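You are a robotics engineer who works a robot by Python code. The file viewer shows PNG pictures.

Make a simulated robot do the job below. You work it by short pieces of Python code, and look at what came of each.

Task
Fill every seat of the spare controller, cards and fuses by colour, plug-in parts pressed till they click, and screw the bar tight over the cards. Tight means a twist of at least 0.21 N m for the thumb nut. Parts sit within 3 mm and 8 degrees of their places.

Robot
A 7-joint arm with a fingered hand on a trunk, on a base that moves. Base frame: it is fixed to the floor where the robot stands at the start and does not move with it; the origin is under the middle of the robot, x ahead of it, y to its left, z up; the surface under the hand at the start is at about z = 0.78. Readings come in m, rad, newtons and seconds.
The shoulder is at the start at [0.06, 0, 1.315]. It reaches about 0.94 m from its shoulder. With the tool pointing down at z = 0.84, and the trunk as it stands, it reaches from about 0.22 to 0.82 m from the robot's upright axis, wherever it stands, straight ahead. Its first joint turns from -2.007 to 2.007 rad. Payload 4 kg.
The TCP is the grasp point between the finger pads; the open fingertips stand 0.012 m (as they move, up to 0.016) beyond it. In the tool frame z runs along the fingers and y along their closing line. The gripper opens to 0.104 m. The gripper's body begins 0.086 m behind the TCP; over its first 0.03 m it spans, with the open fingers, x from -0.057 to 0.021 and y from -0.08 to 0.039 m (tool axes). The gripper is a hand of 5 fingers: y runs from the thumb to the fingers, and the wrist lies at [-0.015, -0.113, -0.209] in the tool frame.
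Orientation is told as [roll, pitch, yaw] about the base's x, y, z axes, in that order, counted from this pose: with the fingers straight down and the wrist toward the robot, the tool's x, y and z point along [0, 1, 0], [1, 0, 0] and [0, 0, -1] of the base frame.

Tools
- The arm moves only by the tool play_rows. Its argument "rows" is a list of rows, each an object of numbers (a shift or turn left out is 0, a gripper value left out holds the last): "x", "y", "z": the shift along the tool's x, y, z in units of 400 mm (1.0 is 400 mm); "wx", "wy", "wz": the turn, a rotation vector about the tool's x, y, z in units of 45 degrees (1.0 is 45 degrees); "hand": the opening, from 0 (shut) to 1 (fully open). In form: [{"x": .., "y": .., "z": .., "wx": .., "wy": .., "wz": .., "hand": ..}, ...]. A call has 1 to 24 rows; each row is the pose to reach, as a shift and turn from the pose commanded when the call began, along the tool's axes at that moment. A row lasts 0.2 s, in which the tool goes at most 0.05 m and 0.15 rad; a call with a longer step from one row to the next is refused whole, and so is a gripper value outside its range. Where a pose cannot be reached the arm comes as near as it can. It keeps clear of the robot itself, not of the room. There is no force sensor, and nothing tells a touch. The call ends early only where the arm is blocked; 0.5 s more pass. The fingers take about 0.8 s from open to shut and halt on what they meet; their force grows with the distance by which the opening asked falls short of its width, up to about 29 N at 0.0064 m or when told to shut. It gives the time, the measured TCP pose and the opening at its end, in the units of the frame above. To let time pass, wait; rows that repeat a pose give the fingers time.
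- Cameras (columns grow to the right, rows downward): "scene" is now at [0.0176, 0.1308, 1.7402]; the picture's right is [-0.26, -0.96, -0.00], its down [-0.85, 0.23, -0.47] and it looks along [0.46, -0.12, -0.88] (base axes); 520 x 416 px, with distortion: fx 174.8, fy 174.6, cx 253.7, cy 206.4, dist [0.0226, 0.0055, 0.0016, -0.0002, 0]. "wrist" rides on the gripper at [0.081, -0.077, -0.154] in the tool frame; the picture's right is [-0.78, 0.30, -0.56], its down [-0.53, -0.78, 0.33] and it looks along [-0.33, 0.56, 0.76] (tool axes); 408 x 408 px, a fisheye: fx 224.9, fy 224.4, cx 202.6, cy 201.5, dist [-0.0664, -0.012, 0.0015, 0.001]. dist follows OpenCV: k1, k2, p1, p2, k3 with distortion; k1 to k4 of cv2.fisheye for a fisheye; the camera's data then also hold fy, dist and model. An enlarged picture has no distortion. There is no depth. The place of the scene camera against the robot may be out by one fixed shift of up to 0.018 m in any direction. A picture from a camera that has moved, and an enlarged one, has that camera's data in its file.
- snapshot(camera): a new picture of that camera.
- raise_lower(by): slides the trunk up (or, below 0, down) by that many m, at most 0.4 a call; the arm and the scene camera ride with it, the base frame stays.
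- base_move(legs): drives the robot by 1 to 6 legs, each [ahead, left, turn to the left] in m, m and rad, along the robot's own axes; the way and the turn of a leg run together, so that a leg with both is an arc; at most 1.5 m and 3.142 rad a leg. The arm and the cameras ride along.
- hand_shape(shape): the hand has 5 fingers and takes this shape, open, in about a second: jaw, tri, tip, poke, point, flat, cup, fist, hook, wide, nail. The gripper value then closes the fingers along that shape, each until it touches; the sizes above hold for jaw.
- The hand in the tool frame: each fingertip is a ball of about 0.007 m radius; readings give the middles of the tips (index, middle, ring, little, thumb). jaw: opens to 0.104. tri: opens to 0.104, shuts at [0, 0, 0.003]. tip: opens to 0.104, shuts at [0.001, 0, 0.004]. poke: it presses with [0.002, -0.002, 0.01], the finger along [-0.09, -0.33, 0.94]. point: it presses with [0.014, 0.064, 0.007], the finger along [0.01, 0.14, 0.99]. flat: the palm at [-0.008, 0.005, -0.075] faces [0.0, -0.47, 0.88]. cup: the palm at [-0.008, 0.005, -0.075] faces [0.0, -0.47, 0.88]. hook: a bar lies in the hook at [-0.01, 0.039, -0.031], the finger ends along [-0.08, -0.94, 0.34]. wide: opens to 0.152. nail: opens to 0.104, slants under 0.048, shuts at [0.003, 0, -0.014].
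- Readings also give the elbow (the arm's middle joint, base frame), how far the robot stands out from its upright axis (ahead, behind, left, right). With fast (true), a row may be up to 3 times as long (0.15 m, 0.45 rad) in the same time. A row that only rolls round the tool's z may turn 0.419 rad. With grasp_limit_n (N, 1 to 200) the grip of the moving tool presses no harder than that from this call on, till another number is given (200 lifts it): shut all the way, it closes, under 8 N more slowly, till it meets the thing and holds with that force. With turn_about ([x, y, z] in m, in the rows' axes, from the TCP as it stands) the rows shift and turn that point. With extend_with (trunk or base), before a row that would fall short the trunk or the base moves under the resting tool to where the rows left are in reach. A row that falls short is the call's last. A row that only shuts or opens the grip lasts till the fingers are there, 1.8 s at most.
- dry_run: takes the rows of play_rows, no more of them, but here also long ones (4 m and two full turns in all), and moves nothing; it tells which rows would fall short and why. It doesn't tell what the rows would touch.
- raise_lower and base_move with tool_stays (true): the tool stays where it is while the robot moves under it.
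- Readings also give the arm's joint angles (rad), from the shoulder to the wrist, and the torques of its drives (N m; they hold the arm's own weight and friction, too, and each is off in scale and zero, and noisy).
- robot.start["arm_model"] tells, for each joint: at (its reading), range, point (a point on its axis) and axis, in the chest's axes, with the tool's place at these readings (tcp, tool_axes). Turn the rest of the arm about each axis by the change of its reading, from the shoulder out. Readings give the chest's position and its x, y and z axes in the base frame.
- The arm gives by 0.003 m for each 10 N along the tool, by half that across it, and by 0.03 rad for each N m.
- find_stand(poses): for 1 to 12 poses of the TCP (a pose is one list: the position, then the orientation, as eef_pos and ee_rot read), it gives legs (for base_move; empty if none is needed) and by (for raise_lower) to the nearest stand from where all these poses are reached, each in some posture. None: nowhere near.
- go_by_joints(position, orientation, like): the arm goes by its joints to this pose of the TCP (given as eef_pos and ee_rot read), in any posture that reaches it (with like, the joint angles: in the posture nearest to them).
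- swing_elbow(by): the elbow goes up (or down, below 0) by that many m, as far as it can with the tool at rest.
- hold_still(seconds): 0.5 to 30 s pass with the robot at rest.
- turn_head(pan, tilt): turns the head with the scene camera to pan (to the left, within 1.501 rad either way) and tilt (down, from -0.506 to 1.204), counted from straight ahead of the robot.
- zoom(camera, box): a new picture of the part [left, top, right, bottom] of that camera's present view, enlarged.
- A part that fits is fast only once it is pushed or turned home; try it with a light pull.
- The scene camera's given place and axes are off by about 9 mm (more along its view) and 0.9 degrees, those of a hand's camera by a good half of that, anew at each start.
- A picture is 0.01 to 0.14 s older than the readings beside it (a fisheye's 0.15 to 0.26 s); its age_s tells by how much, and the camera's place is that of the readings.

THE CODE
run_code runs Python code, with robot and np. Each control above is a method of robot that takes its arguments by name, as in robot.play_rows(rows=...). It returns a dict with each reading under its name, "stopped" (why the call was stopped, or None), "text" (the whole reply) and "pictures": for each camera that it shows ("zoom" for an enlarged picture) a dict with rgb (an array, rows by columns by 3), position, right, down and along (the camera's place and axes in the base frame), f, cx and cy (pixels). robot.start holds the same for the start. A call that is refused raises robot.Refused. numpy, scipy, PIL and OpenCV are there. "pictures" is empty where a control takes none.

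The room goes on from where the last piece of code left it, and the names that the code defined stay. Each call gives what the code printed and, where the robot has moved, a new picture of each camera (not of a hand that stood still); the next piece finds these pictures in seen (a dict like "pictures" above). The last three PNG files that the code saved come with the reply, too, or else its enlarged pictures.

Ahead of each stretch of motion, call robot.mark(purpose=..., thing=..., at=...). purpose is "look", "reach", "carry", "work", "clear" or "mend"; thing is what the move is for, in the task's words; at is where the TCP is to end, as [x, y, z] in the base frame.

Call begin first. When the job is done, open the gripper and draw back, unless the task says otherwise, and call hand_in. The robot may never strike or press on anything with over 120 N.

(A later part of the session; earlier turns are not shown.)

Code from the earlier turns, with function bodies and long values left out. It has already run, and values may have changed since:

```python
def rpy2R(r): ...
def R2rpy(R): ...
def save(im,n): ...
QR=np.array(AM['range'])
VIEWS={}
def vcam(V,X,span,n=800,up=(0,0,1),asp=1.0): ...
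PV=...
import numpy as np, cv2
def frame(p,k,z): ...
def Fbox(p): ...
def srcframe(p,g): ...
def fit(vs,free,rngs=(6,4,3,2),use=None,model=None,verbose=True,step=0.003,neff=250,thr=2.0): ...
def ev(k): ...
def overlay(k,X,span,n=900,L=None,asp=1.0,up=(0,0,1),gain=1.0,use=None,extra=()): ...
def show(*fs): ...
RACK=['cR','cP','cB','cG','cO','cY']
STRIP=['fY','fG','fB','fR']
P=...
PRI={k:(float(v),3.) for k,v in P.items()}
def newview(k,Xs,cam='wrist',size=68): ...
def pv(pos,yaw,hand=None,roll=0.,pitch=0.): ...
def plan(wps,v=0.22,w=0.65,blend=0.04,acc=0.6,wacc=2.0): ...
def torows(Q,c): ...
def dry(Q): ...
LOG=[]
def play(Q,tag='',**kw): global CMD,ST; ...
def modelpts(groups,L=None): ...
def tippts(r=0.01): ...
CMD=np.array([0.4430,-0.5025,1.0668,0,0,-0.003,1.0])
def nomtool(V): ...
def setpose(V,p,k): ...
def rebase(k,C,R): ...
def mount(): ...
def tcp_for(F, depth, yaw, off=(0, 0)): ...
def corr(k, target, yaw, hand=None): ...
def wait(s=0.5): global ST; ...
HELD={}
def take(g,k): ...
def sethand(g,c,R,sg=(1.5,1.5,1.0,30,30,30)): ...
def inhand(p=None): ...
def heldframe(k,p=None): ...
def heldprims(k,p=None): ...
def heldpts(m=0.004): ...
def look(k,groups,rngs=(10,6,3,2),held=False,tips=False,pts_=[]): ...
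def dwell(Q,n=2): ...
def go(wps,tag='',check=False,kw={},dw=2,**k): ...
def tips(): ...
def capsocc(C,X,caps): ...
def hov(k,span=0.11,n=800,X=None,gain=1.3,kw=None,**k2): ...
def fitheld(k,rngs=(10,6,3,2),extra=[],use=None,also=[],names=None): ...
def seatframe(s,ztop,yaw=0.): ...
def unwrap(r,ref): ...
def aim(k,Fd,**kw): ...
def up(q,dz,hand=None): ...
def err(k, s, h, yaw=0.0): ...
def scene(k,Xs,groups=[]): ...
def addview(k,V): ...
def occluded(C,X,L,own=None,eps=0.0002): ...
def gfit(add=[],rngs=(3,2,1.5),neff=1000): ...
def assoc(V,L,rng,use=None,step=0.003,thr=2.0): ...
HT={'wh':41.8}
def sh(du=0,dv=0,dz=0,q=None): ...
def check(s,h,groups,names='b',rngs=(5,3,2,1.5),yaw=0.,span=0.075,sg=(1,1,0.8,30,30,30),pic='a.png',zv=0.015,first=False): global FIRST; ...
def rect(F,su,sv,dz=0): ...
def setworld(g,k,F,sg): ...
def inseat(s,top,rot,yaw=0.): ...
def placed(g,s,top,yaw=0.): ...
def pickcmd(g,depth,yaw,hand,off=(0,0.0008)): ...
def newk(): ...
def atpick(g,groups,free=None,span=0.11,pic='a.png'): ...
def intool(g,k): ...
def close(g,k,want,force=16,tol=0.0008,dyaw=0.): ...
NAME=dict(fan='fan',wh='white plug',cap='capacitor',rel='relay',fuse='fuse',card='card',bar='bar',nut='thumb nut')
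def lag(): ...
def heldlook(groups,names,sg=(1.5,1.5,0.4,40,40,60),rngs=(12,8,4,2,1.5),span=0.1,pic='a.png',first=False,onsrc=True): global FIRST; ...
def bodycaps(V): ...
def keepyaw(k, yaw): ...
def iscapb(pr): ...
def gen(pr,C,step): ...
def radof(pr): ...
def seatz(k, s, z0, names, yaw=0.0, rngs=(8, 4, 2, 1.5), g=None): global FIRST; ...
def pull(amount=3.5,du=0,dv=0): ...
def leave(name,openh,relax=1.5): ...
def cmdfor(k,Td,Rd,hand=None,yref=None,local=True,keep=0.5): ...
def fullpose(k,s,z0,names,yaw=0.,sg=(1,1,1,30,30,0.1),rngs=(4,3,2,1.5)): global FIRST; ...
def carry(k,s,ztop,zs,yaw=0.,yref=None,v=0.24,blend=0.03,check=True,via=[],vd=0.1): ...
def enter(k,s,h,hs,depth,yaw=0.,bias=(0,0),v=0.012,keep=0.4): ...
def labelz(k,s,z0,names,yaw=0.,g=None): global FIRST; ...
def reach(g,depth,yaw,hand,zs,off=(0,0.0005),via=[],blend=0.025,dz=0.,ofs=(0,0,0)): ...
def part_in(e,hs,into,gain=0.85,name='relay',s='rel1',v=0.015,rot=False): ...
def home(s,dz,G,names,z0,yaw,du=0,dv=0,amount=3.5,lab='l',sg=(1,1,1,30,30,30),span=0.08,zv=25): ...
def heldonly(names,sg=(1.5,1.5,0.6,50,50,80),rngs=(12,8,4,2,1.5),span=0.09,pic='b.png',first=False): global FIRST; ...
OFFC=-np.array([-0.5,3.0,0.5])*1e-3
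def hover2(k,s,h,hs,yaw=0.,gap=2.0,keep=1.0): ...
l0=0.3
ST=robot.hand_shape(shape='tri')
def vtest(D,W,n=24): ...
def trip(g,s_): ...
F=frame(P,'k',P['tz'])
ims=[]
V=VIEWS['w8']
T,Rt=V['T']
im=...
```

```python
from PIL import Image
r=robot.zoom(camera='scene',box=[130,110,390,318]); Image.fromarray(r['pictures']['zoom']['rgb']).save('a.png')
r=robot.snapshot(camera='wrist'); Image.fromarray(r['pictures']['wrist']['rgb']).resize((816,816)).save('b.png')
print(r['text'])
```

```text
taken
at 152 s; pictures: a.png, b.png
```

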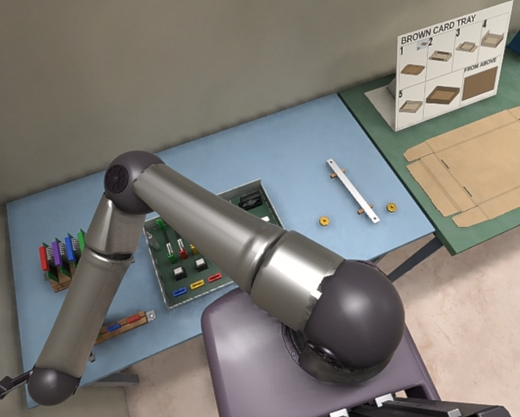

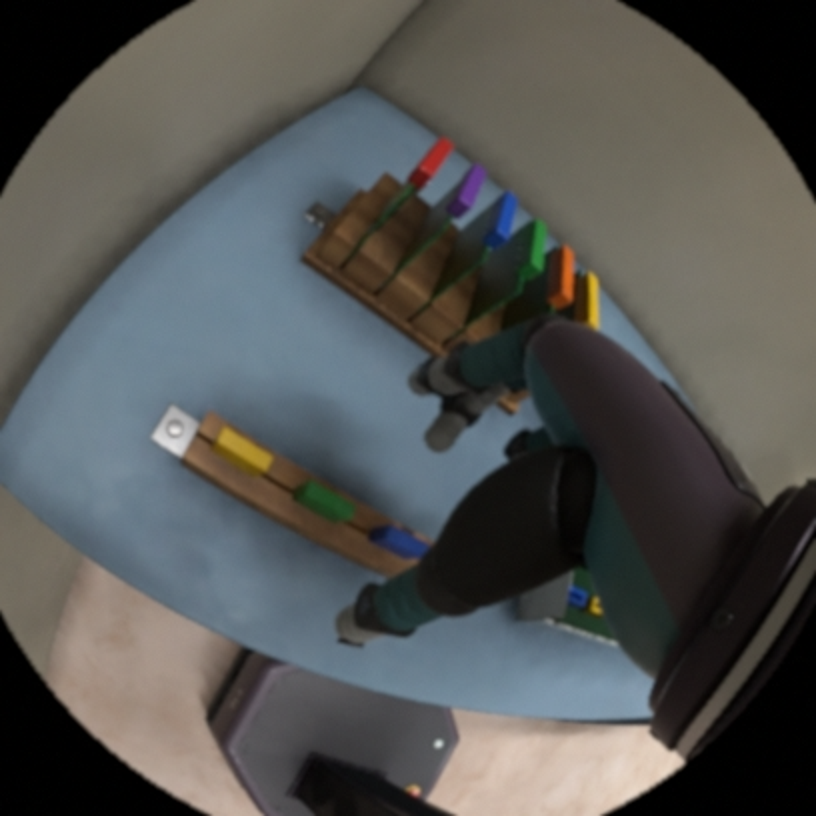

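```python
print(np.round(np.array(ST['fingertips'])*1e3,1).tolist())
for tag,c,s in LOG[-14:]:
    print(tag,np.round(c[6],2),s['finger_gap'],np.round(np.array(s['fingertips'])*1e3,1).tolist())
FS={'fG':'fuse0','fR':'fuse1','fY':'fuse2','fB':'fuse3'}
for D in [(0,0,0),(-0.06,0,0),(-0.12,0,0),(0,0,0.1),(-0.06,0,0.06),(0,-0.08,0),(-0.06,-0.08,0)]:
    print(D)
    for g in FS: print('   ',g,vtest(D,trip(g,FS[g])))
print(QR)
```

```text
[[7.4, 56.2, 3.6], [-9.4, 55.0, 4.1], [-24.4, -7.1, -55.2], [-36.1, -8.1, -62.7], [0.2, -58.9, 2.2]]
carry 0.0 0.0244 [[-0.3, 17.2, 3.7], [-8.1, -2.7, -58.9], [-24.6, -4.6, -64.9], [-37.1, -5.7, -70.0], [-0.2, -19.7, 1.8]]
enter 0.0 0.0249 [[-0.3, 17.2, 3.7], [-8.1, -2.7, -58.9], [-24.6, -4.6, -64.9], [-37.1, -5.7, -70.0], [0.0, -19.0, 2.3]]
press 0.0 0.0261 [[0.0, 17.7, 2.5], [-8.1, -2.7, -58.9], [-24.6, -4.6, -64.9], [-37.1, -5.7, -70.0], [0.0, -19.0, 2.3]]
pull 0.0 0.0242 [[-0.7, 18.1, 4.8], [-8.1, -2.7, -58.9], [-24.6, -4.6, -64.9], [-37.1, -5.7, -70.0], [0.0, -19.0, 2.3]]
open 0.35 0.0359 [[-0.3, 26.7, 4.8], [-9.8, -4.3, -48.2], [-24.6, -7.4, -57.2], [-36.8, -8.3, -61.8], [-0.4, -26.4, 2.3]]
to rel3 0.45 0.0455 [[0.1, 30.4, 4.8], [-9.3, -4.4, -47.9], [-25.0, -6.7, -55.6], [-37.3, -7.8, -60.9], [0.1, -31.1, 2.6]]
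grip 0.0 0.021 [[0.4, 17.5, 3.8], [-7.8, -4.4, -55.8], [-25.3, -7.1, -64.1], [-35.4, -9.0, -67.9], [-0.1, -19.2, 3.1]]
carry 0.0 0.0206 [[0.4, 17.5, 3.8], [-6.8, -1.2, -58.7], [-24.5, -4.4, -66.3], [-37.3, -6.3, -72.1], [0.4, -19.3, 3.0]]
align 0.0 0.0206 [[0.4, 17.5, 3.8], [-6.8, -1.2, -58.7], [-24.5, -4.4, -66.3], [-37.3, -6.3, -72.1], [0.4, -19.3, 3.0]]
press 0.0 0.0222 [[0.2, 17.2, 4.1], [-6.8, -1.2, -58.7], [-24.5, -4.4, -66.3], [-37.3, -6.3, -72.1], [0.4, -19.3, 3.0]]
pull 0.0 0.0205 [[0.2, 17.2, 4.1], [-6.8, -1.2, -58.7], [-24.5, -4.4, -66.3], [-37.3, -6.3, -72.1], [0.0, -19.8, 3.1]]
open 0.35 0.0373 [[-0.1, 26.0, 3.5], [-8.0, -3.9, -48.4], [-24.6, -6.0, -56.9], [-36.7, -8.6, -63.7], [0.2, -27.0, 2.3]]
to strip 0.9 0.0946 [[0.1, 53.2, 4.0], [-8.5, -5.2, -46.9], [-24.4, -7.1, -55.2], [-36.1, -8.1, -62.7], [-0.3, -53.5, 3.4]]
shape 1.0 0.101 [[7.4, 56.2, 3.6], [-9.4, 55.0, 4.1], [-24.4, -7.1, -55.2], [-36.1, -8.1, -62.7], [0.2, -58.9, 2.2]]
(0, 0, 0)
    fG would fall short: row 4, 5, 6, 7 (row 4: the arm would meet the robot's body; short by 0.151 m and 0.0 rad; another posture of the
    fR would fall short: row 4, 5, 6, 7 (row 4: the arm would meet the robot's body; short by 0.102 m and 0.0 rad; another posture of the
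    fY every row is in reach
    fB every row is in reach
(-0.06, 0, 0)
    fG would fall short: row 4, 5, 6 (row 4: joint 5, 7 at its end (1 is at the shoulder); short by 0.013 m and 0.017 rad; another postur
    fR every row is in reach
    fY every row is in reach
    fB every row is in reach
(-0.12, 0, 0)
    fG every row is in reach
    fR every row is in reach
    fY every row is in reach
    fB every row is in reach
(0, 0, 0.1)
    fG would fall short: row 4, 5, 6 (row 4: joint 5, 7 at its end (1 is at the shoulder); short by 0.025 m and 0.017 rad; another postur
    fR every row is in reach
    fY every row is in reach
    fB every row is in reach
(-0.06, 0, 0.06)
    fG would fall short: row 4, 5, 6 (row 4: joint 5, 7 at its end (1 is at the shoulder); short by 0.024 m and 0.017 rad; another postur
    fR every row is in reach
    fY every row is in reach
    fB every row is in reach
(0, -0.08, 0)
    fG every row is in reach
    fR every row is in reach
    fY every row is in reach
    fB every row is in reach
(-0.06, -0.08, 0)
    fG every row is in reach
    fR every row is in reach
    fY every row is in reach
    fB every row is in reach
[[-1.9548  1.9548]
 [-0.3142  2.7053]
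 [-2.5656  2.5656]
 [ 0.0349  2.6529]
 [-2.8623  2.8623]
 [-2.0071  2.0071]
 [-3.002   3.002 ]]
at 152 s; pictures: scene, wrist
```

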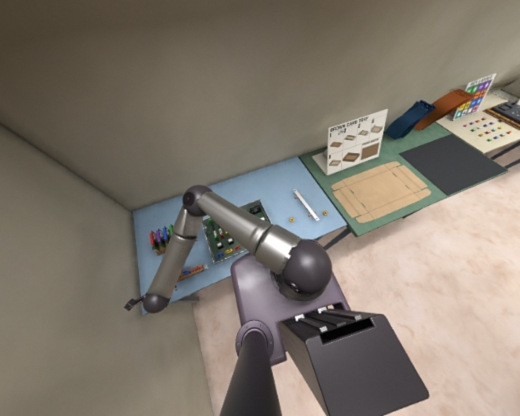

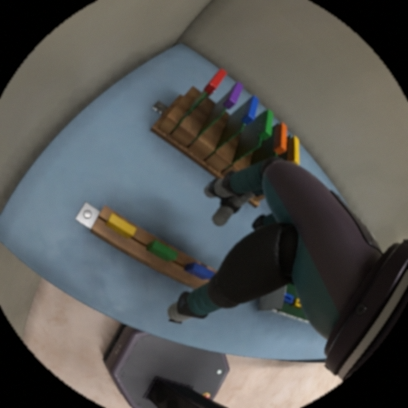

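```python
CS={'cG':'card0','cR':'card1','cY':'card2','cP':'card3','cO':'card4','cB':'card5'}
YC=P['ba']*1e-3+np.pi/2
def ctrip(g):
    F=srcframe(P,g);q=pv(F[0]+F[1]@[-0.02,0,-0.002],YC,0.2);S=seatframe(CS[g],90);S=pv(S[0]+S[1]@[-0.02,0,0],YC)
    a=q.copy();a[2]=1.03;b=S.copy();b[2]=1.03
    return [up(q,0.04),q,a,b,S,up(S,0.06)]
def vt(D,W):
    D=np.array(D);W=[np.r_[w[:3]-D,w[3:]] for w in [CMD.copy()]+W]
    return robot.dry_run(rows=torows(np.array(W),CMD))['text'].split('\n')[0][:170]
for D in [(0,0,0),(0,-0.08,0),(-0.04,-0.08,0)]:
    print(D)
    for g in ['cY','cG','cB','cR']: print('   ',g,vt(D,[up(CMD,0.06)]+ctrip(g)))
    Fb=srcframe(P,'bar');mid=pv(seatframe('card2',160)[0],YC);S=pv(Fbox(P)[0]+[0,0,0.105],0.125)
    for yb in (1.786,-1.356):
        q=pv(Fb[0],yb)
        print('   bar',yb,vt(D,[mid,up(q,0.15),q,up(q,0.17),up(S,0.05),S]))
    for s in ('stud0','stud1'):
        p=seatframe(s,120)[0]
        for sg in (1,-1):
            ys=[0.125+sg*0.3*i for i in range(0,13)]
            print('   ',s,sg,vt(D,[mid]+[pv(p,y) for y in ys]))
```

```text
(0, 0, 0)
    cY every row is in reach
    cG every row is in reach
    cB every row is in reach
    cR every row is in reach
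   bar 1.786 every row is in reach
   bar -1.356 every row is in reach
    stud0 1 every row is in reach
    stud0 -1 would fall short: row 10, 11, 12, 13, 14 (row 10: joint 6, 7 at its end (1 is at the shoulder); short by 0.001 m and 0.297 rad; another posture of the arm reaches the las
    stud1 1 every row is in reach
    stud1 -1 would fall short: row 9, 10, 11, 12, 13, 14 (row 9: joint 6, 7 at its end (1 is at the shoulder); short by 0.001 m and 0.262 rad; another posture of the arm reaches the l
(0, -0.08, 0)
    cY every row is in reach
    cG every row is in reach
    cB every row is in reach
    cR every row is in reach
   bar 1.786 every row is in reach
   bar -1.356 every row is in reach
    stud0 1 every row is in reach
    stud0 -1 would fall short: row 9, 10, 11, 12, 13, 14 (row 9: joint 6, 7 at its end (1 is at the shoulder); short by 0.001 m and 0.105 rad; another posture of the arm reaches the l
    stud1 1 would fall short: row 14, 15 (row 14: joint 7 at its end (1 is at the shoulder); short by 0.0 m and 0.227 rad; another posture of the arm reaches the last pose; with exte
    stud1 -1 would fall short: row 13, 14 (row 13: joint 7 at its end (1 is at the shoulder); short by 0.0 m and 0.244 rad; another posture of the arm reaches the last pose; with exte
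(-0.04, -0.08, 0)
    cY every row is in reach
    cG every row is in reach
    cB every row is in reach
    cR every row is in reach
   bar 1.786 every row is in reach
   bar -1.356 every row is in reach
    stud0 1 every row is in reach
    stud0 -1 every row is in reach
    stud1 1 would fall short: row 14, 15 (row 14: joint 7 at its end (1 is at the shoulder); short by 0.001 m and 0.332 rad; another posture of the arm reaches the last pose; with ex
    stud1 -1 would fall short: row 13, 14 (row 13: joint 7 at its end (1 is at the shoulder); short by 0.001 m and 0.349 rad; another posture of the arm reaches the last pose; with ex
at 152 s; pictures: scene, wrist
```

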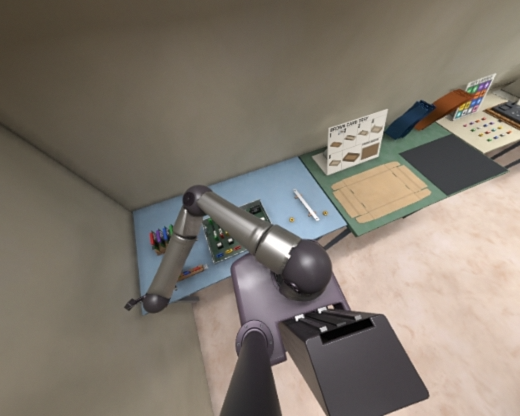

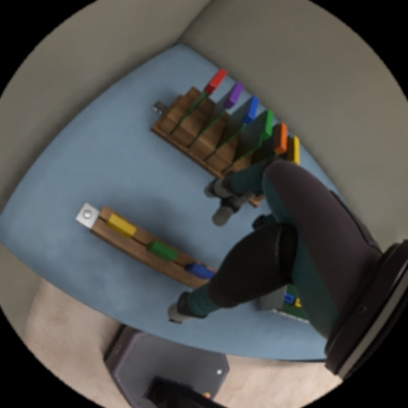

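```python
P['fu_h']=33.;P['cd_h']=88.5;P['cd_kh']=100.5
HT['fuse']=33.;HT['card']=100.5
print(NAME,HT,l0,OFFC)
k=newk();V=newview(k,modelpts(['strip','rack']+STRIP+RACK))
for i in range(6): PRI[k+'_e%d'%i]=(0.,1.5 if i<3 else 2)
fit([k],ev(k),rngs=(14,8,4,2,1.5),step=0.002);show(*ev(k))
print('true-cmd',(V['T'][0]-CMD[:3])*1e3, R2rpy(V['T'][1]))
save(overlay(k,srcframe(P,'fG')[0],0.2,900,gain=1.4),'a.png')
```

```text
{'fan': 'fan', 'wh': 'white plug', 'cap': 'capacitor', 'rel': 'relay', 'fuse': 'fuse', 'card': 'card', 'bar': 'bar', 'nut': 'thumb nut'} {'wh': 41.8, 'fan': np.float64(57.444736787444846), 'cap': 60.9, 'rel': 39.8, 'fuse': 33.0, 'card': 100.5} 0.3 [ 0.0005 -0.003  -0.0005]
w67 n=795/799 med=0.31
w67_e0=-0.35(0.07)  w67_e1=-0.59(0.10)  w67_e2=-0.99(0.26)  w67_e3=-1.58(0.98)  w67_e4=0.55(1.18)  w67_e5=0.38(0.49)
true-cmd [-0.3975  2.2389  0.2202] [-0.0009  0.0035  0.1252]
at 152 s; pictures: a.png
```

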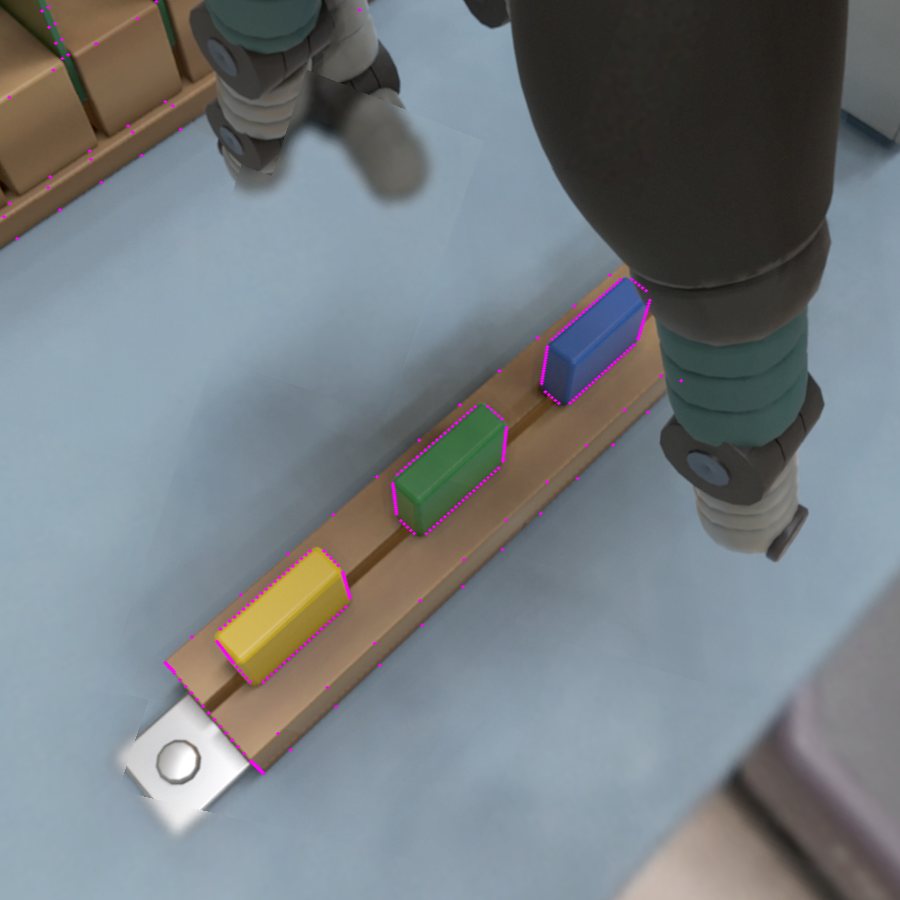

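```python
def densetrip(g,s,dv=0,du=0,pre=[]):
    q=pickcmd(g,0.007,0.124,0.25);a=q.copy();a[2]=0.878
    S=seatframe(s,20);S=pv(S[0]+S[1]@[du*1e-3,dv*1e-3,0],0.124);b=S.copy();b[2]=0.878
    return pre+[a,q,a,a*0.75+b*0.25,a*0.5+b*0.5,a*0.25+b*0.75,b,S,b]
for g,s in (('fY','fuse2'),('fB','fuse3')):
    for dv,du in ((0,0),(-10,0),(-20,0),(0,-10)):
        print(g,dv,du,robot.dry_run(rows=torows(np.array(densetrip(g,s,dv,du)),CMD))['text'][:200])
W=densetrip('fY','fuse2')+densetrip('fB','fuse3');print(robot.dry_run(rows=torows(np.array(W),CMD))['text'][:200])
W=densetrip('fB','fuse3')+densetrip('fY','fuse2');print(robot.dry_run(rows=torows(np.array(W),CMD))['text'][:200])
print(ST['text'])
```

```text
fY 0 0 would fall short: row 7, 8, 9 (row 7: the arm would meet the robot's body; short by 0.053 m and 0.0 rad; the last pose is in reach with the trunk moved by 0.05 m; with extend_with the robot looks for 
fY -10 0 would fall short: row 7, 8, 9 (row 7: the arm would meet the robot's body; short by 0.062 m and 0.0 rad; the last pose is in reach with the trunk moved by 0.05 m; with extend_with the robot looks for 
fY -20 0 would fall short: row 7, 8, 9 (row 7: the arm would meet the robot's body; short by 0.073 m and 0.0 rad; the last pose is in reach with the trunk moved by 0.05 m; with extend_with the robot looks for 
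fY 0 -10 would fall short: row 7, 8, 9 (row 7: the arm would meet the robot's body; short by 0.059 m and 0.0 rad; the last pose is in reach with the trunk moved by 0.05 m; with extend_with the robot looks for 
fB 0 0 every row is in reach
fingertips at the last pose, as now bent (base frame): [[0.461, 0.096, 0.874], [0.462, 0.079, 0.874], [0.402, 0.055, 0.933], [0.403, 0.044, 0.94], [0.346, 0.074, 0.876]]
fB -10 0 would fall short: row 7, 9 (row 7: the arm would meet the robot's body; short by 0.013 m and 0.0 rad; another posture of the arm reaches the last pose; with extend_with the robot looks for a place fro
fB -20 0 would fall short: row 7, 9 (row 7: the arm would meet the robot's body; short by 0.024 m and 0.0 rad; the last pose is in reach with the trunk moved by 0.05 m; with extend_with the robot looks for a p
fB 0 -10 would fall short: row 9 (row 9: the arm would meet the robot's body; short by 0.009 m and 0.0 rad; another posture of the arm reaches the last pose; with extend_with the robot looks for a place from w
would fall short: row 7, 8, 9, 10 (row 7: the arm would meet the robot's body; short by 0.053 m and 0.0 rad; another posture of the arm reaches the last pose; with extend_with the robot looks for a pl
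would fall short: row 16, 17, 18 (row 16: the arm would meet the robot's body; short by 0.049 m and 0.0 rad; the last pose is in reach with the trunk moved by 0.05 m; with extend_with the robot looks 
time: 152.2
eef_pos: [0.358, 0.293, 0.8765]
ee_rot: [-0.001, 0.004, 0.126]
finger_gap: 0.101
shape: tri
fingertips: [[0.0074, 0.0562, 0.0036], [-0.0094, 0.055, 0.0041], [-0.0244, -0.0071, -0.0552], [-0.0361, -0.0081, -0.0627], [0.0002, -0.0589, 0.0022]]
joint angles: [-0.686, 1.705, 1.035, 1.593, -2.236, 1.485, 2.389]
joint torques: [0.05, -15.81, 8.57, 0.43, -0.59, 0.58, -0.19]
elbow: [0.46, 0.0481, 1.2645]
trunk travel left (down, up): [-0.889, 0.101]
robot x, y, heading: [0.1289, -0.1715, -0.005]
stands out: [0.409, 0.276, 0.495, 0.276]
chest position: [0.1325, -0.168, 1.3094]
chest axes: [[1.0, -0.003, -0.001], [0.003, 1.0, -0.0022], [0.001, 0.0022, 1.0]]
head pan, tilt: [-0.265, 1.077]
at 152 s; pictures: scene, wrist
```

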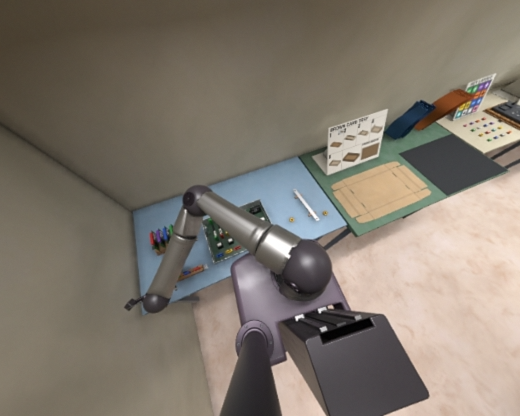

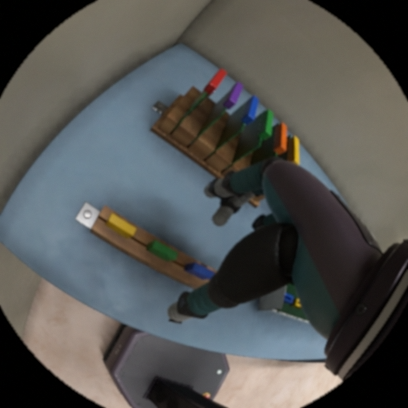

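```python
UG=0.0205
def cardcmd(g,depth,hand):
    F=srcframe(P,g);return pv(F[0]+F[1]@[-UG,0,0]+rpy2R([0,0,YC])@[0,0.0006,0]+[0,0,-depth+0.0035]+OFFC,YC,hand)
q=cardcmd('cY',0.0055,0.15)
robot.mark(purpose='reach',thing='yellow card',at=list(q[:3]))
w1=pv([0.40,0.275,0.925],0.45,0.8);w2=q.copy();w2[2]=0.928;w3=up(q,0.0155)
Q=plan([w1,w2,w3],v=[0.18,0.22,0.08],w=0.72,blend=[0.04,0.012]);t=dry(Q);print(t[:200],len(Q))
if t.startswith('every'):
    play(dwell(Q),'to cY');tips()
    k=atpick('cY',['rack']+RACK,span=0.13)
```

```text
every row is in reach
fingertips at the last pose, as now bent (base frame): [[0.543, 0.273, 0.902], [0.56, 0.274, 0.902], [0.584, 0.214, 0.961], [0.595, 0.215, 0.968], [0.565, 0.159, 0.904]] 14
to cY t=155.9 pos [0.5586 0.2192 0.9059] d(mm) [0.4 2.4 0.2] drot [-3. -1. -4.] gap 0.0147 stop None 
   q [-0.31  1.28  0.44  1.47 -2.4  -0.3   1.15] tau [  0.28 -17.9    5.58  -4.47   0.1   -0.29  -0.17]
   tips [[8.6, 14.3, 4.1], [-8.8, 15.5, 3.0], [0.5, -14.1, 2.8]] gap 0.0147 t 155.9
w68 n=552/587 med=0.42
w68_e0=-0.47(0.08)  w68_e1=0.23(0.09)  w68_e2=-0.67(0.13)  w68_e3=0.13(0.80)  w68_e4=-0.31(0.91)  w68_e5=0.98(0.57)
w68 part top in tool [-20.6   0.2  12.3] yaw err -0.003 true-cmd [-0.5  2.3 -0.7]
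at 156 s; pictures: scene, wrist, a.png
```

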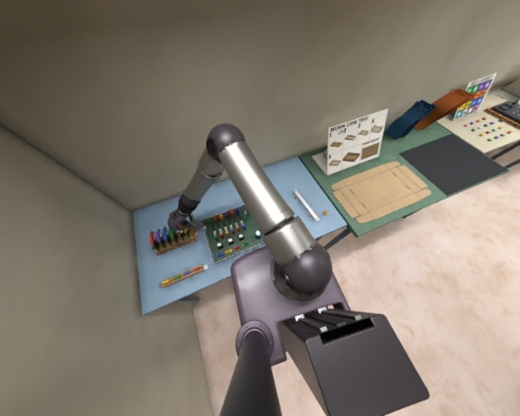

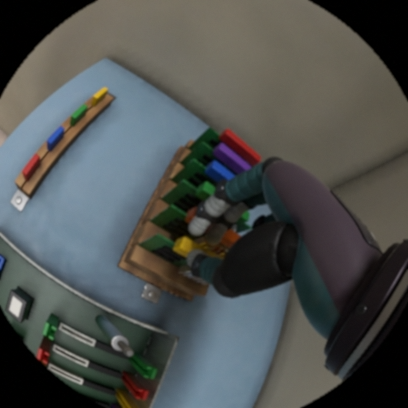

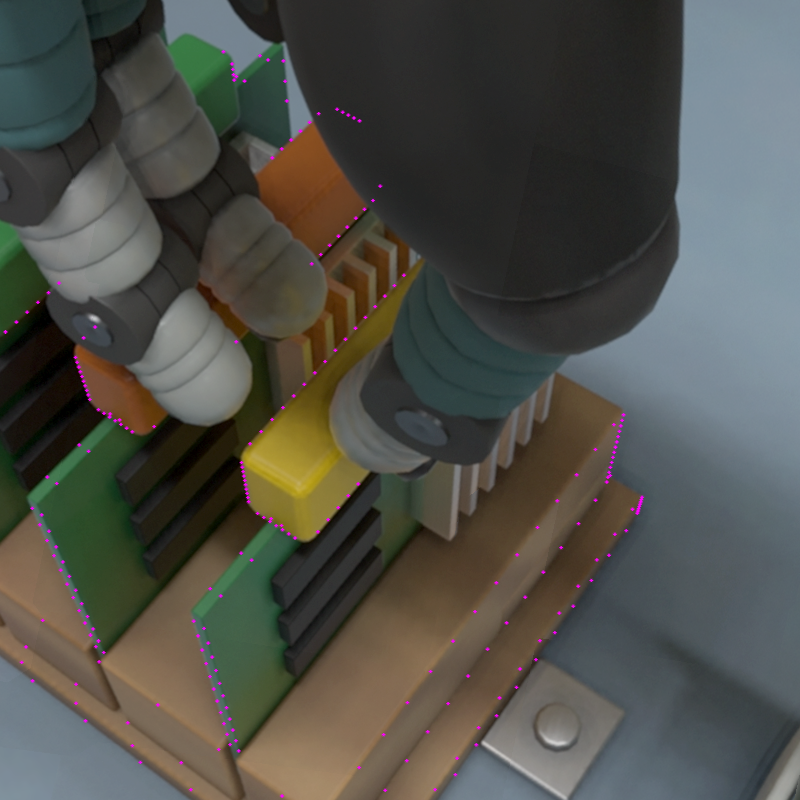

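```python
def downclose(g,k,want,force=16,v=0.05,dyaw=0.,keepx=True):
    c=intool(g,k);d=c-np.array(want)*1e-3
    if keepx and abs(d[0])<0.001: d[0]=0
    q=CMD.copy();q[:3]+=VIEWS[k]['T'][1]@d;q[5]+=dyaw;print('shift',np.round(d*1e3,1))
    take(g,k);HELD['c']=HELD['c']-d
    m=q.copy();m[2]=CMD[2]+(q[2]-CMD[2])*0.15
    Q=plan([m,q],v=v,blend=0.001)
    play(np.r_[Q,[q],[up(q,0,0.)]*2],'grip',grasp_limit_n=force);tips()
downclose('cY',k,(-20.5,0.0,-2.0))
k=heldlook(['rack']+RACK,'tp',sg=(1,1,0.5,15,15,15),span=0.12,first=False)
```

```text
shift [ 0.   0.2 14.3]
grip t=158.2 pos [0.5587 0.2195 0.8918] d(mm) [0.5 2.5 0.4] drot [ 0. -3. -3.] gap 0.0066 stop None 
   q [-0.3   1.32  0.44  1.45 -2.4  -0.29  1.12] tau [  0.21 -16.38   4.45  -3.71  -0.01  -0.24  -0.24]
   tips [[9.4, 9.4, 3.4], [-9.0, 10.1, 3.3], [-0.4, -10.4, 3.1]] gap 0.0066 t 158.2
w69 n=412/430 med=0.46
w69_e0=-0.66(0.08)  w69_e1=0.56(0.10)  w69_e2=0.58(0.12)  w69_e3=0.58(0.92)  w69_e4=-0.07(0.89)  w69_e5=0.27(0.61)
w69 n=48/49 med=0.27
h_0=0.13(0.20)  h_1=-0.15(0.24)  h_2=-0.12(0.45)  h_3=-1.72(11.33)  h_4=1.53(8.56)  h_5=-1.83(5.20)
w69 inhand [-20.1  -0.6   0. ]
at 158 s; pictures: scene, wrist, a.png
```

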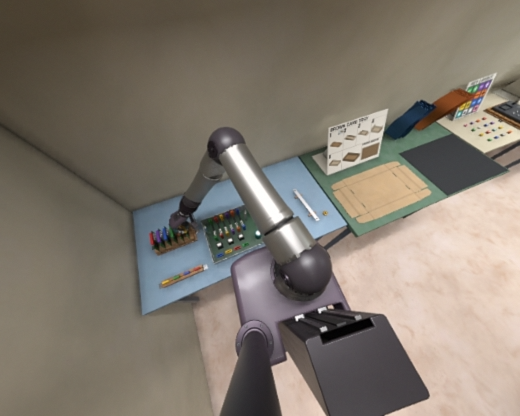

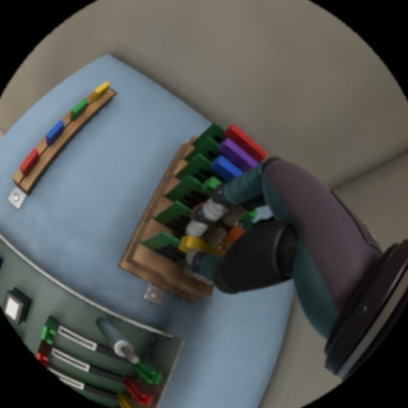

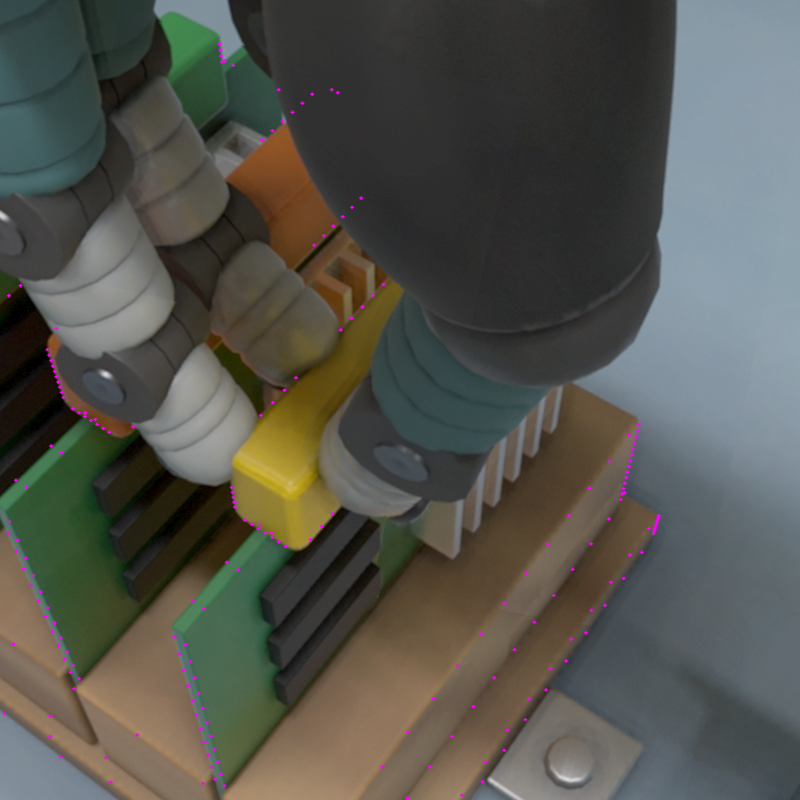

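```python
def ccarry(k,s,ztop=153.,zs=1.035,b0=0.06,b1=0.022):
    robot.mark(purpose='carry',thing=CNAME[HELD['g']],at=list(seatframe(s,100)[0]+Fbox(P)[1]@[-UG,0,0]))
    q=aim(k,seatframe(s,ztop,0.),local=False,yref=YC);q[:3]+=OFFC
    a=CMD.copy();a[2]=zs;b=q.copy();b[2]=zs
    a0=up(CMD,0.012)
    Q=plan([a0,a,b,q],v=[0.06,0.18,0.22,0.12],blend=[0.003,b0,b1],w=0.72);t=dry(Q)
    if not t.startswith('every row'): print(t);raise RuntimeError('reach')
    play(dwell(Q),'carry');tips()
CNAME={'cG':'green card','cR':'red card','cY':'yellow card','cP':'purple card','cO':'orange card','cB':'blue card'}
ccarry(k,'card2',156.)
GC=['gp%d%d'%(i,s) for i in range(6) for s in (-1,1)]+['cw%d'%i for i in range(6)]+['rs1','rs2','st0','st1','fs2','fs3']
k=newk();look(k,GC,held=True,rngs=(8,5,3,2))
c_,R_=inhand();sethand(HELD['g'],c_,R_,sg=(1,1,1,30,30,30))
save(hov(k,0.17,1000,X=seatframe('card2',80)[0],gain=1.5),'a.png')
```

```text
carry t=161.4 pos [0.5332 0.019  0.9516] d(mm) [ 0.3  0.4 -0.1] drot [-2.  4.  2.] gap 0.0065 stop None 
   q [ 0.18  1.07  0.46  1.91 -2.37 -0.34  0.77] tau [  0.4  -14.27   5.08  -2.79   0.12  -0.53  -0.23]
   tips [[9.4, 9.4, 3.4], [-8.6, 10.9, 3.9], [-0.4, -10.4, 3.1]] gap 0.0065 t 161.4
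w70 n=1355/1515 med=0.37
w70_e0=-1.03(0.15)  w70_e1=1.07(0.14)  w70_e2=1.12(0.16)  w70_e3=1.02(0.94)  w70_e4=1.19(1.07)  w70_e5=0.53(0.51)
at 161 s; pictures: scene, wrist, a.png
```

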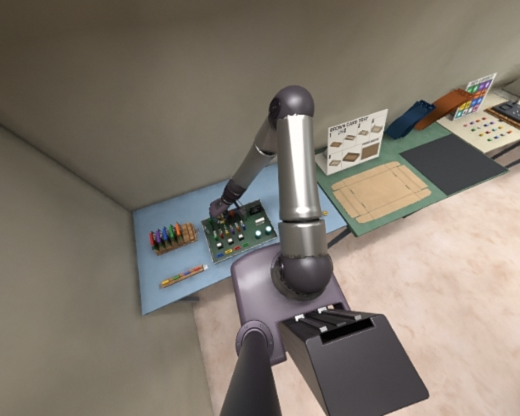

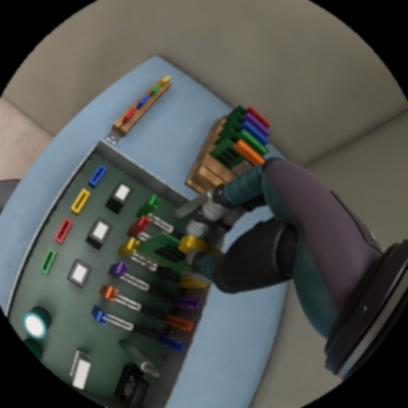

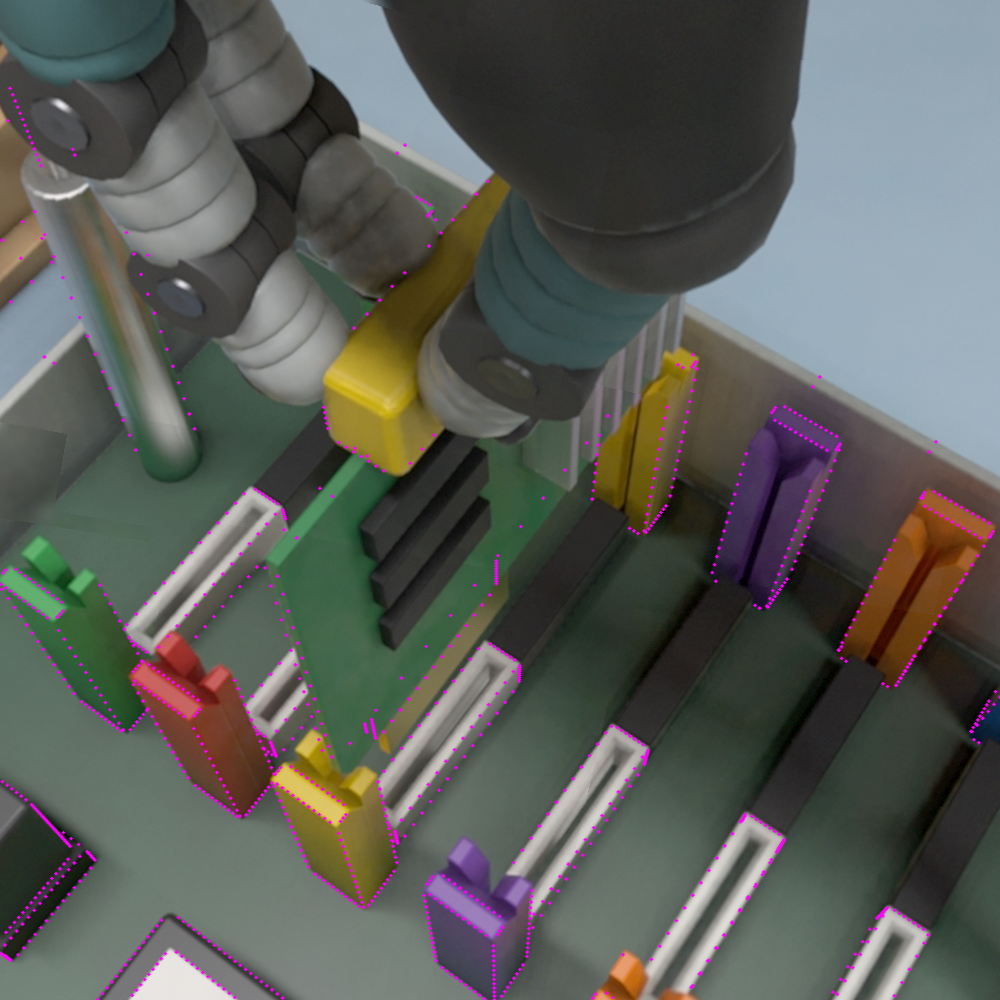

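```python
PRI['cd_h']=(90.,4.);PRI['cd_kh']=(101.,4.);PRI['cd_ku']=(-21.,3.);PRI['cd_kl']=(38.,4.)
P['cd_h']=92.;P['cd_kh']=101;P['cd_ku']=-21;P['cd_kl']=38
c_,R_=inhand();sethand(HELD['g'],c_,R_,sg=(0.6,0.6,0.8,10,10,10))
fitheld(k,rngs=(12,8,5,3,2),extra=['cd_h','cd_kh','cd_ku','cd_kl'],names='tpk');e=err(k,'card2',P['cd_h'])
im1=hov(k,0.075,800,X=seatframe('card2',62)[0]+Fbox(P)[1]@[-0.03,0,0],gain=1.8)
ks='s_c1';scene(ks,heldpts(),groups=GC)
im2=hov(ks,0.2,800,X=seatframe('card2',80)[0],gain=1.4,kw=k)
save(np.hstack([im1,im2]),'a.png')
```

```text
w70 n=85/85 med=0.27
h_0=0.13(0.24)  h_1=-0.19(0.28)  h_2=-0.10(0.57)  h_3=6.57(5.85)  h_4=-2.67(4.87)  h_5=-9.36(3.31)  cd_h=96.47(1.91)  cd_kh=96.43(1.86)  cd_ku=-21.00(3.00)  cd_kl=38.00(4.00)
ERR top [ -0.4   -1.14 156.97] foot [-0.5  -2.01 60.5 ] rot [-9.  1. 12.]
s_c1 n=1944/1953 med=0.20
s_c1_e0=0.12(0.91)  s_c1_e1=-0.01(0.93)  s_c1_e2=-0.08(0.78)  s_c1_e3=0.12(1.00)  s_c1_e4=-0.27(0.97)  s_c1_e5=-0.08(1.10)
at 161 s; pictures: a.png
```

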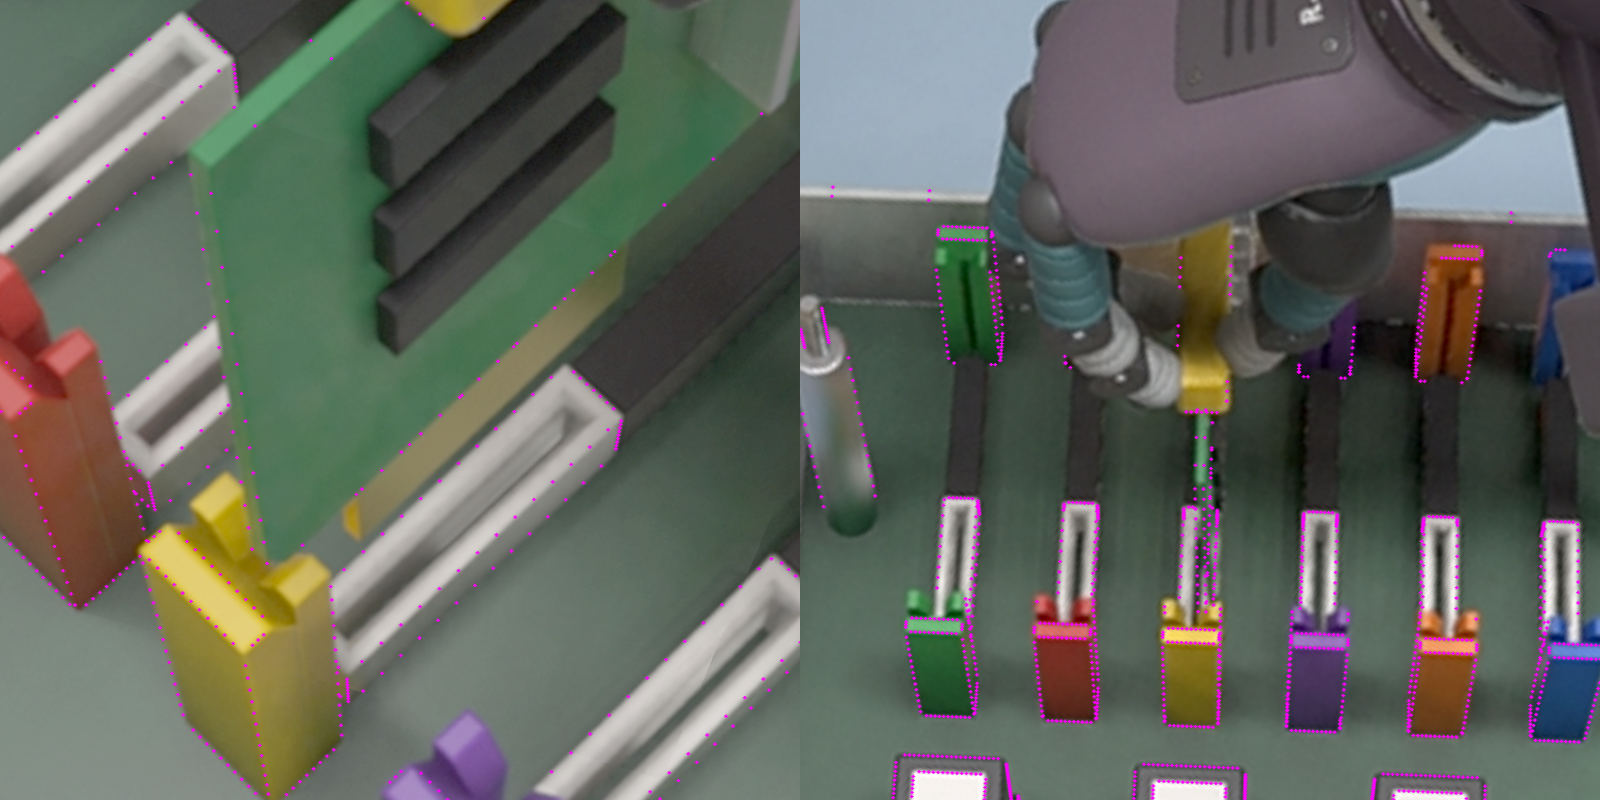

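```python
P['cd_kh']=106.;PRI['cd_kh']=(106.,4.);PRI['cd_h']=(95.,4.);P['cd_ku']=-21;P['cd_kl']=38
fitheld(k,rngs=(6,4,3,2),extra=['cd_h','cd_kh','cd_ku','cd_kl'],names='tpk',also=[ks]);e=err(k,'card2',P['cd_h'])
im1=hov(k,0.075,800,X=seatframe('card2',62)[0]+Fbox(P)[1]@[-0.03,0,0],gain=1.8)
X=seatframe('card2',100)[0]+Fbox(P)[1]@[-0.05,0,0]
im2=hov(ks,0.09,800,X=X,gain=1.4,kw=k)
im3=overlay(ks,X,0.09,800,L=[],gain=1.4)
save(np.hstack([im1,im2,im3]),'a.png')
```

```text
w70 n=101/105 med=0.28 s_c1 n=93/93 med=0.82
h_0=0.11(0.19)  h_1=-0.15(0.20)  h_2=-0.04(0.42)  h_3=7.55(2.94)  h_4=-1.46(3.45)  h_5=-11.10(2.90)  cd_h=96.36(0.92)  cd_kh=109.45(1.03)  cd_ku=-20.74(0.31)  cd_kl=38.94(0.42)
ERR top [ -0.37  -1.07 156.89] foot [-0.59 -2.03 60.54] rot [-10.   2.  13.]
at 161 s; pictures: none, as the robot has not moved
```

View /workdir/runs/start0/a.png

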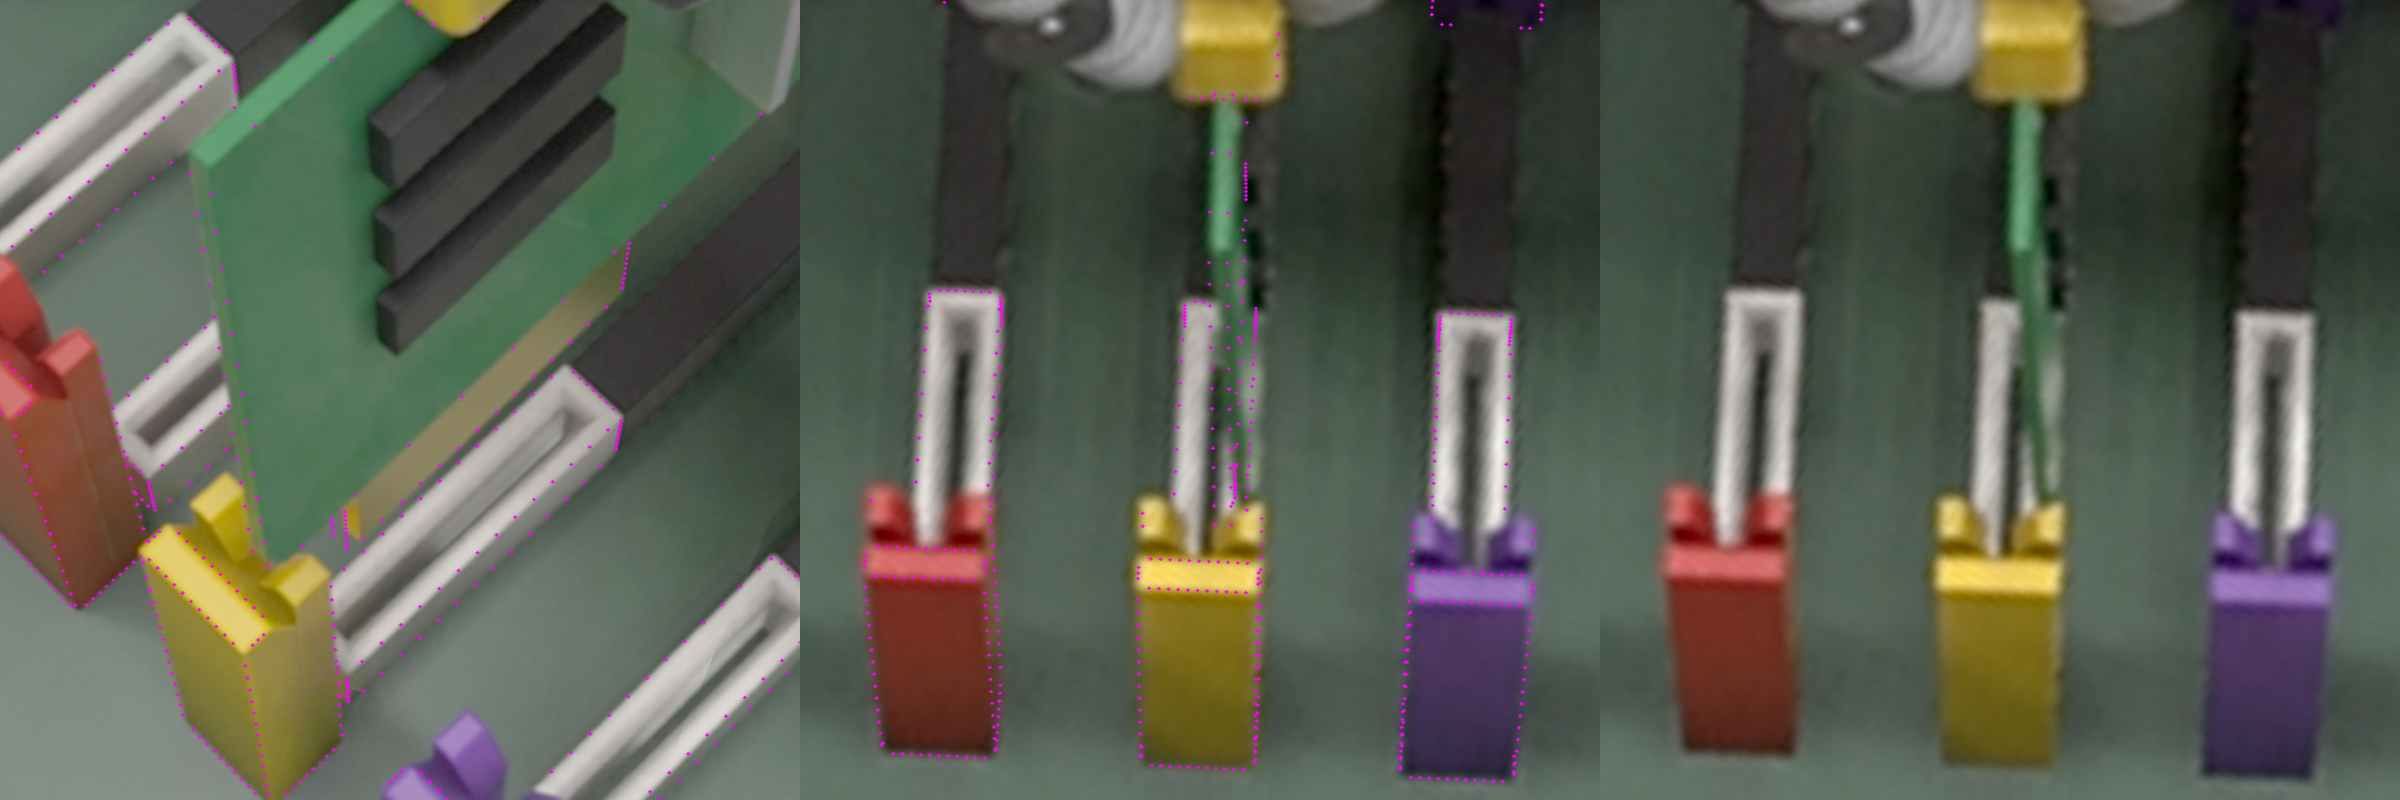

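```python
p1=vcam(VIEWS[k],seatframe('card2',62)[0]+Fbox(P)[1]@[-0.03,0,0],0.075,800,(0,0,1),1.0);p2=vcam(VIEWS[ks],X,0.09,800,(0,0,1),1.0)
def ray(p,u,v):
    d=p['along']+p['right']*(u-p['cx'])/p['f']+p['down']*(v-p['cy'])/p['f'];return p['position'],d/np.linalg.norm(d)
def tri(rs):
    A=sum(np.eye(3)-np.outer(d,d) for c,d in rs);b=sum((np.eye(3)-np.outer(d,d))@c for c,d in rs);x=np.linalg.solve(A,b)
    return x,[np.linalg.norm(np.cross(x-c,d))*1e3 for c,d in rs]
def inbox(x): F=Fbox(P);return (x-F[0])@F[1]*1e3
x,r=tri([ray(p1,273,563),ray(p2,457,500)]);print(inbox(x),r)
x,r=tri([ray(p1,205,170),ray(p2,431,250)]);print(inbox(x),r)
```

```text
[-52.0884   9.1801  75.5222] [np.float64(0.2772474845429414), np.float64(0.2772474845429321)]
[-50.9533  12.6382 144.1566] [np.float64(0.0353099363153137), np.float64(0.03530993631519379)]
at 161 s; pictures: none, as the robot has not moved
```

```python
P['cd_h']=84.;P['cd_kh']=96.;PRI['cd_h']=(85.,5.);PRI['cd_kh']=(96.,5.);P['cd_ku']=-21;P['cd_kl']=36
setworld('cY',k,inseat('card2',[-0.4,-1.1,157],[-45,12,15]),(0.7,0.7,0.8,40,30,30))
fitheld(k,rngs=(6,4,3,2,1.5),extra=['cd_h','cd_kh','cd_ku','cd_kl'],names='tpk',also=[ks]);e=err(k,'card2',P['cd_h'])
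im1=hov(k,0.075,700,X=seatframe('card2',62)[0]+Fbox(P)[1]@[-0.03,0,0],gain=1.8)
im2=hov(ks,0.09,700,X=X,gain=1.4,kw=k)
save(np.hstack([im1,im2]),'a.png')
```

```text
w70 n=101/101 med=0.34 s_c1 n=90/90 med=0.41
h_0=-0.08(0.21)  h_1=0.27(0.21)  h_2=0.09(0.44)  h_3=-1.83(3.94)  h_4=17.14(4.61)  h_5=-7.31(3.46)  cd_h=86.78(0.94)  cd_kh=98.30(1.05)  cd_ku=-20.86(0.32)  cd_kl=35.99(0.40)
ERR top [ -0.25  -0.7  156.57] foot [-2.73 -4.46 69.9 ] rot [-43.  29.  23.]
at 161 s; pictures: a.png
```

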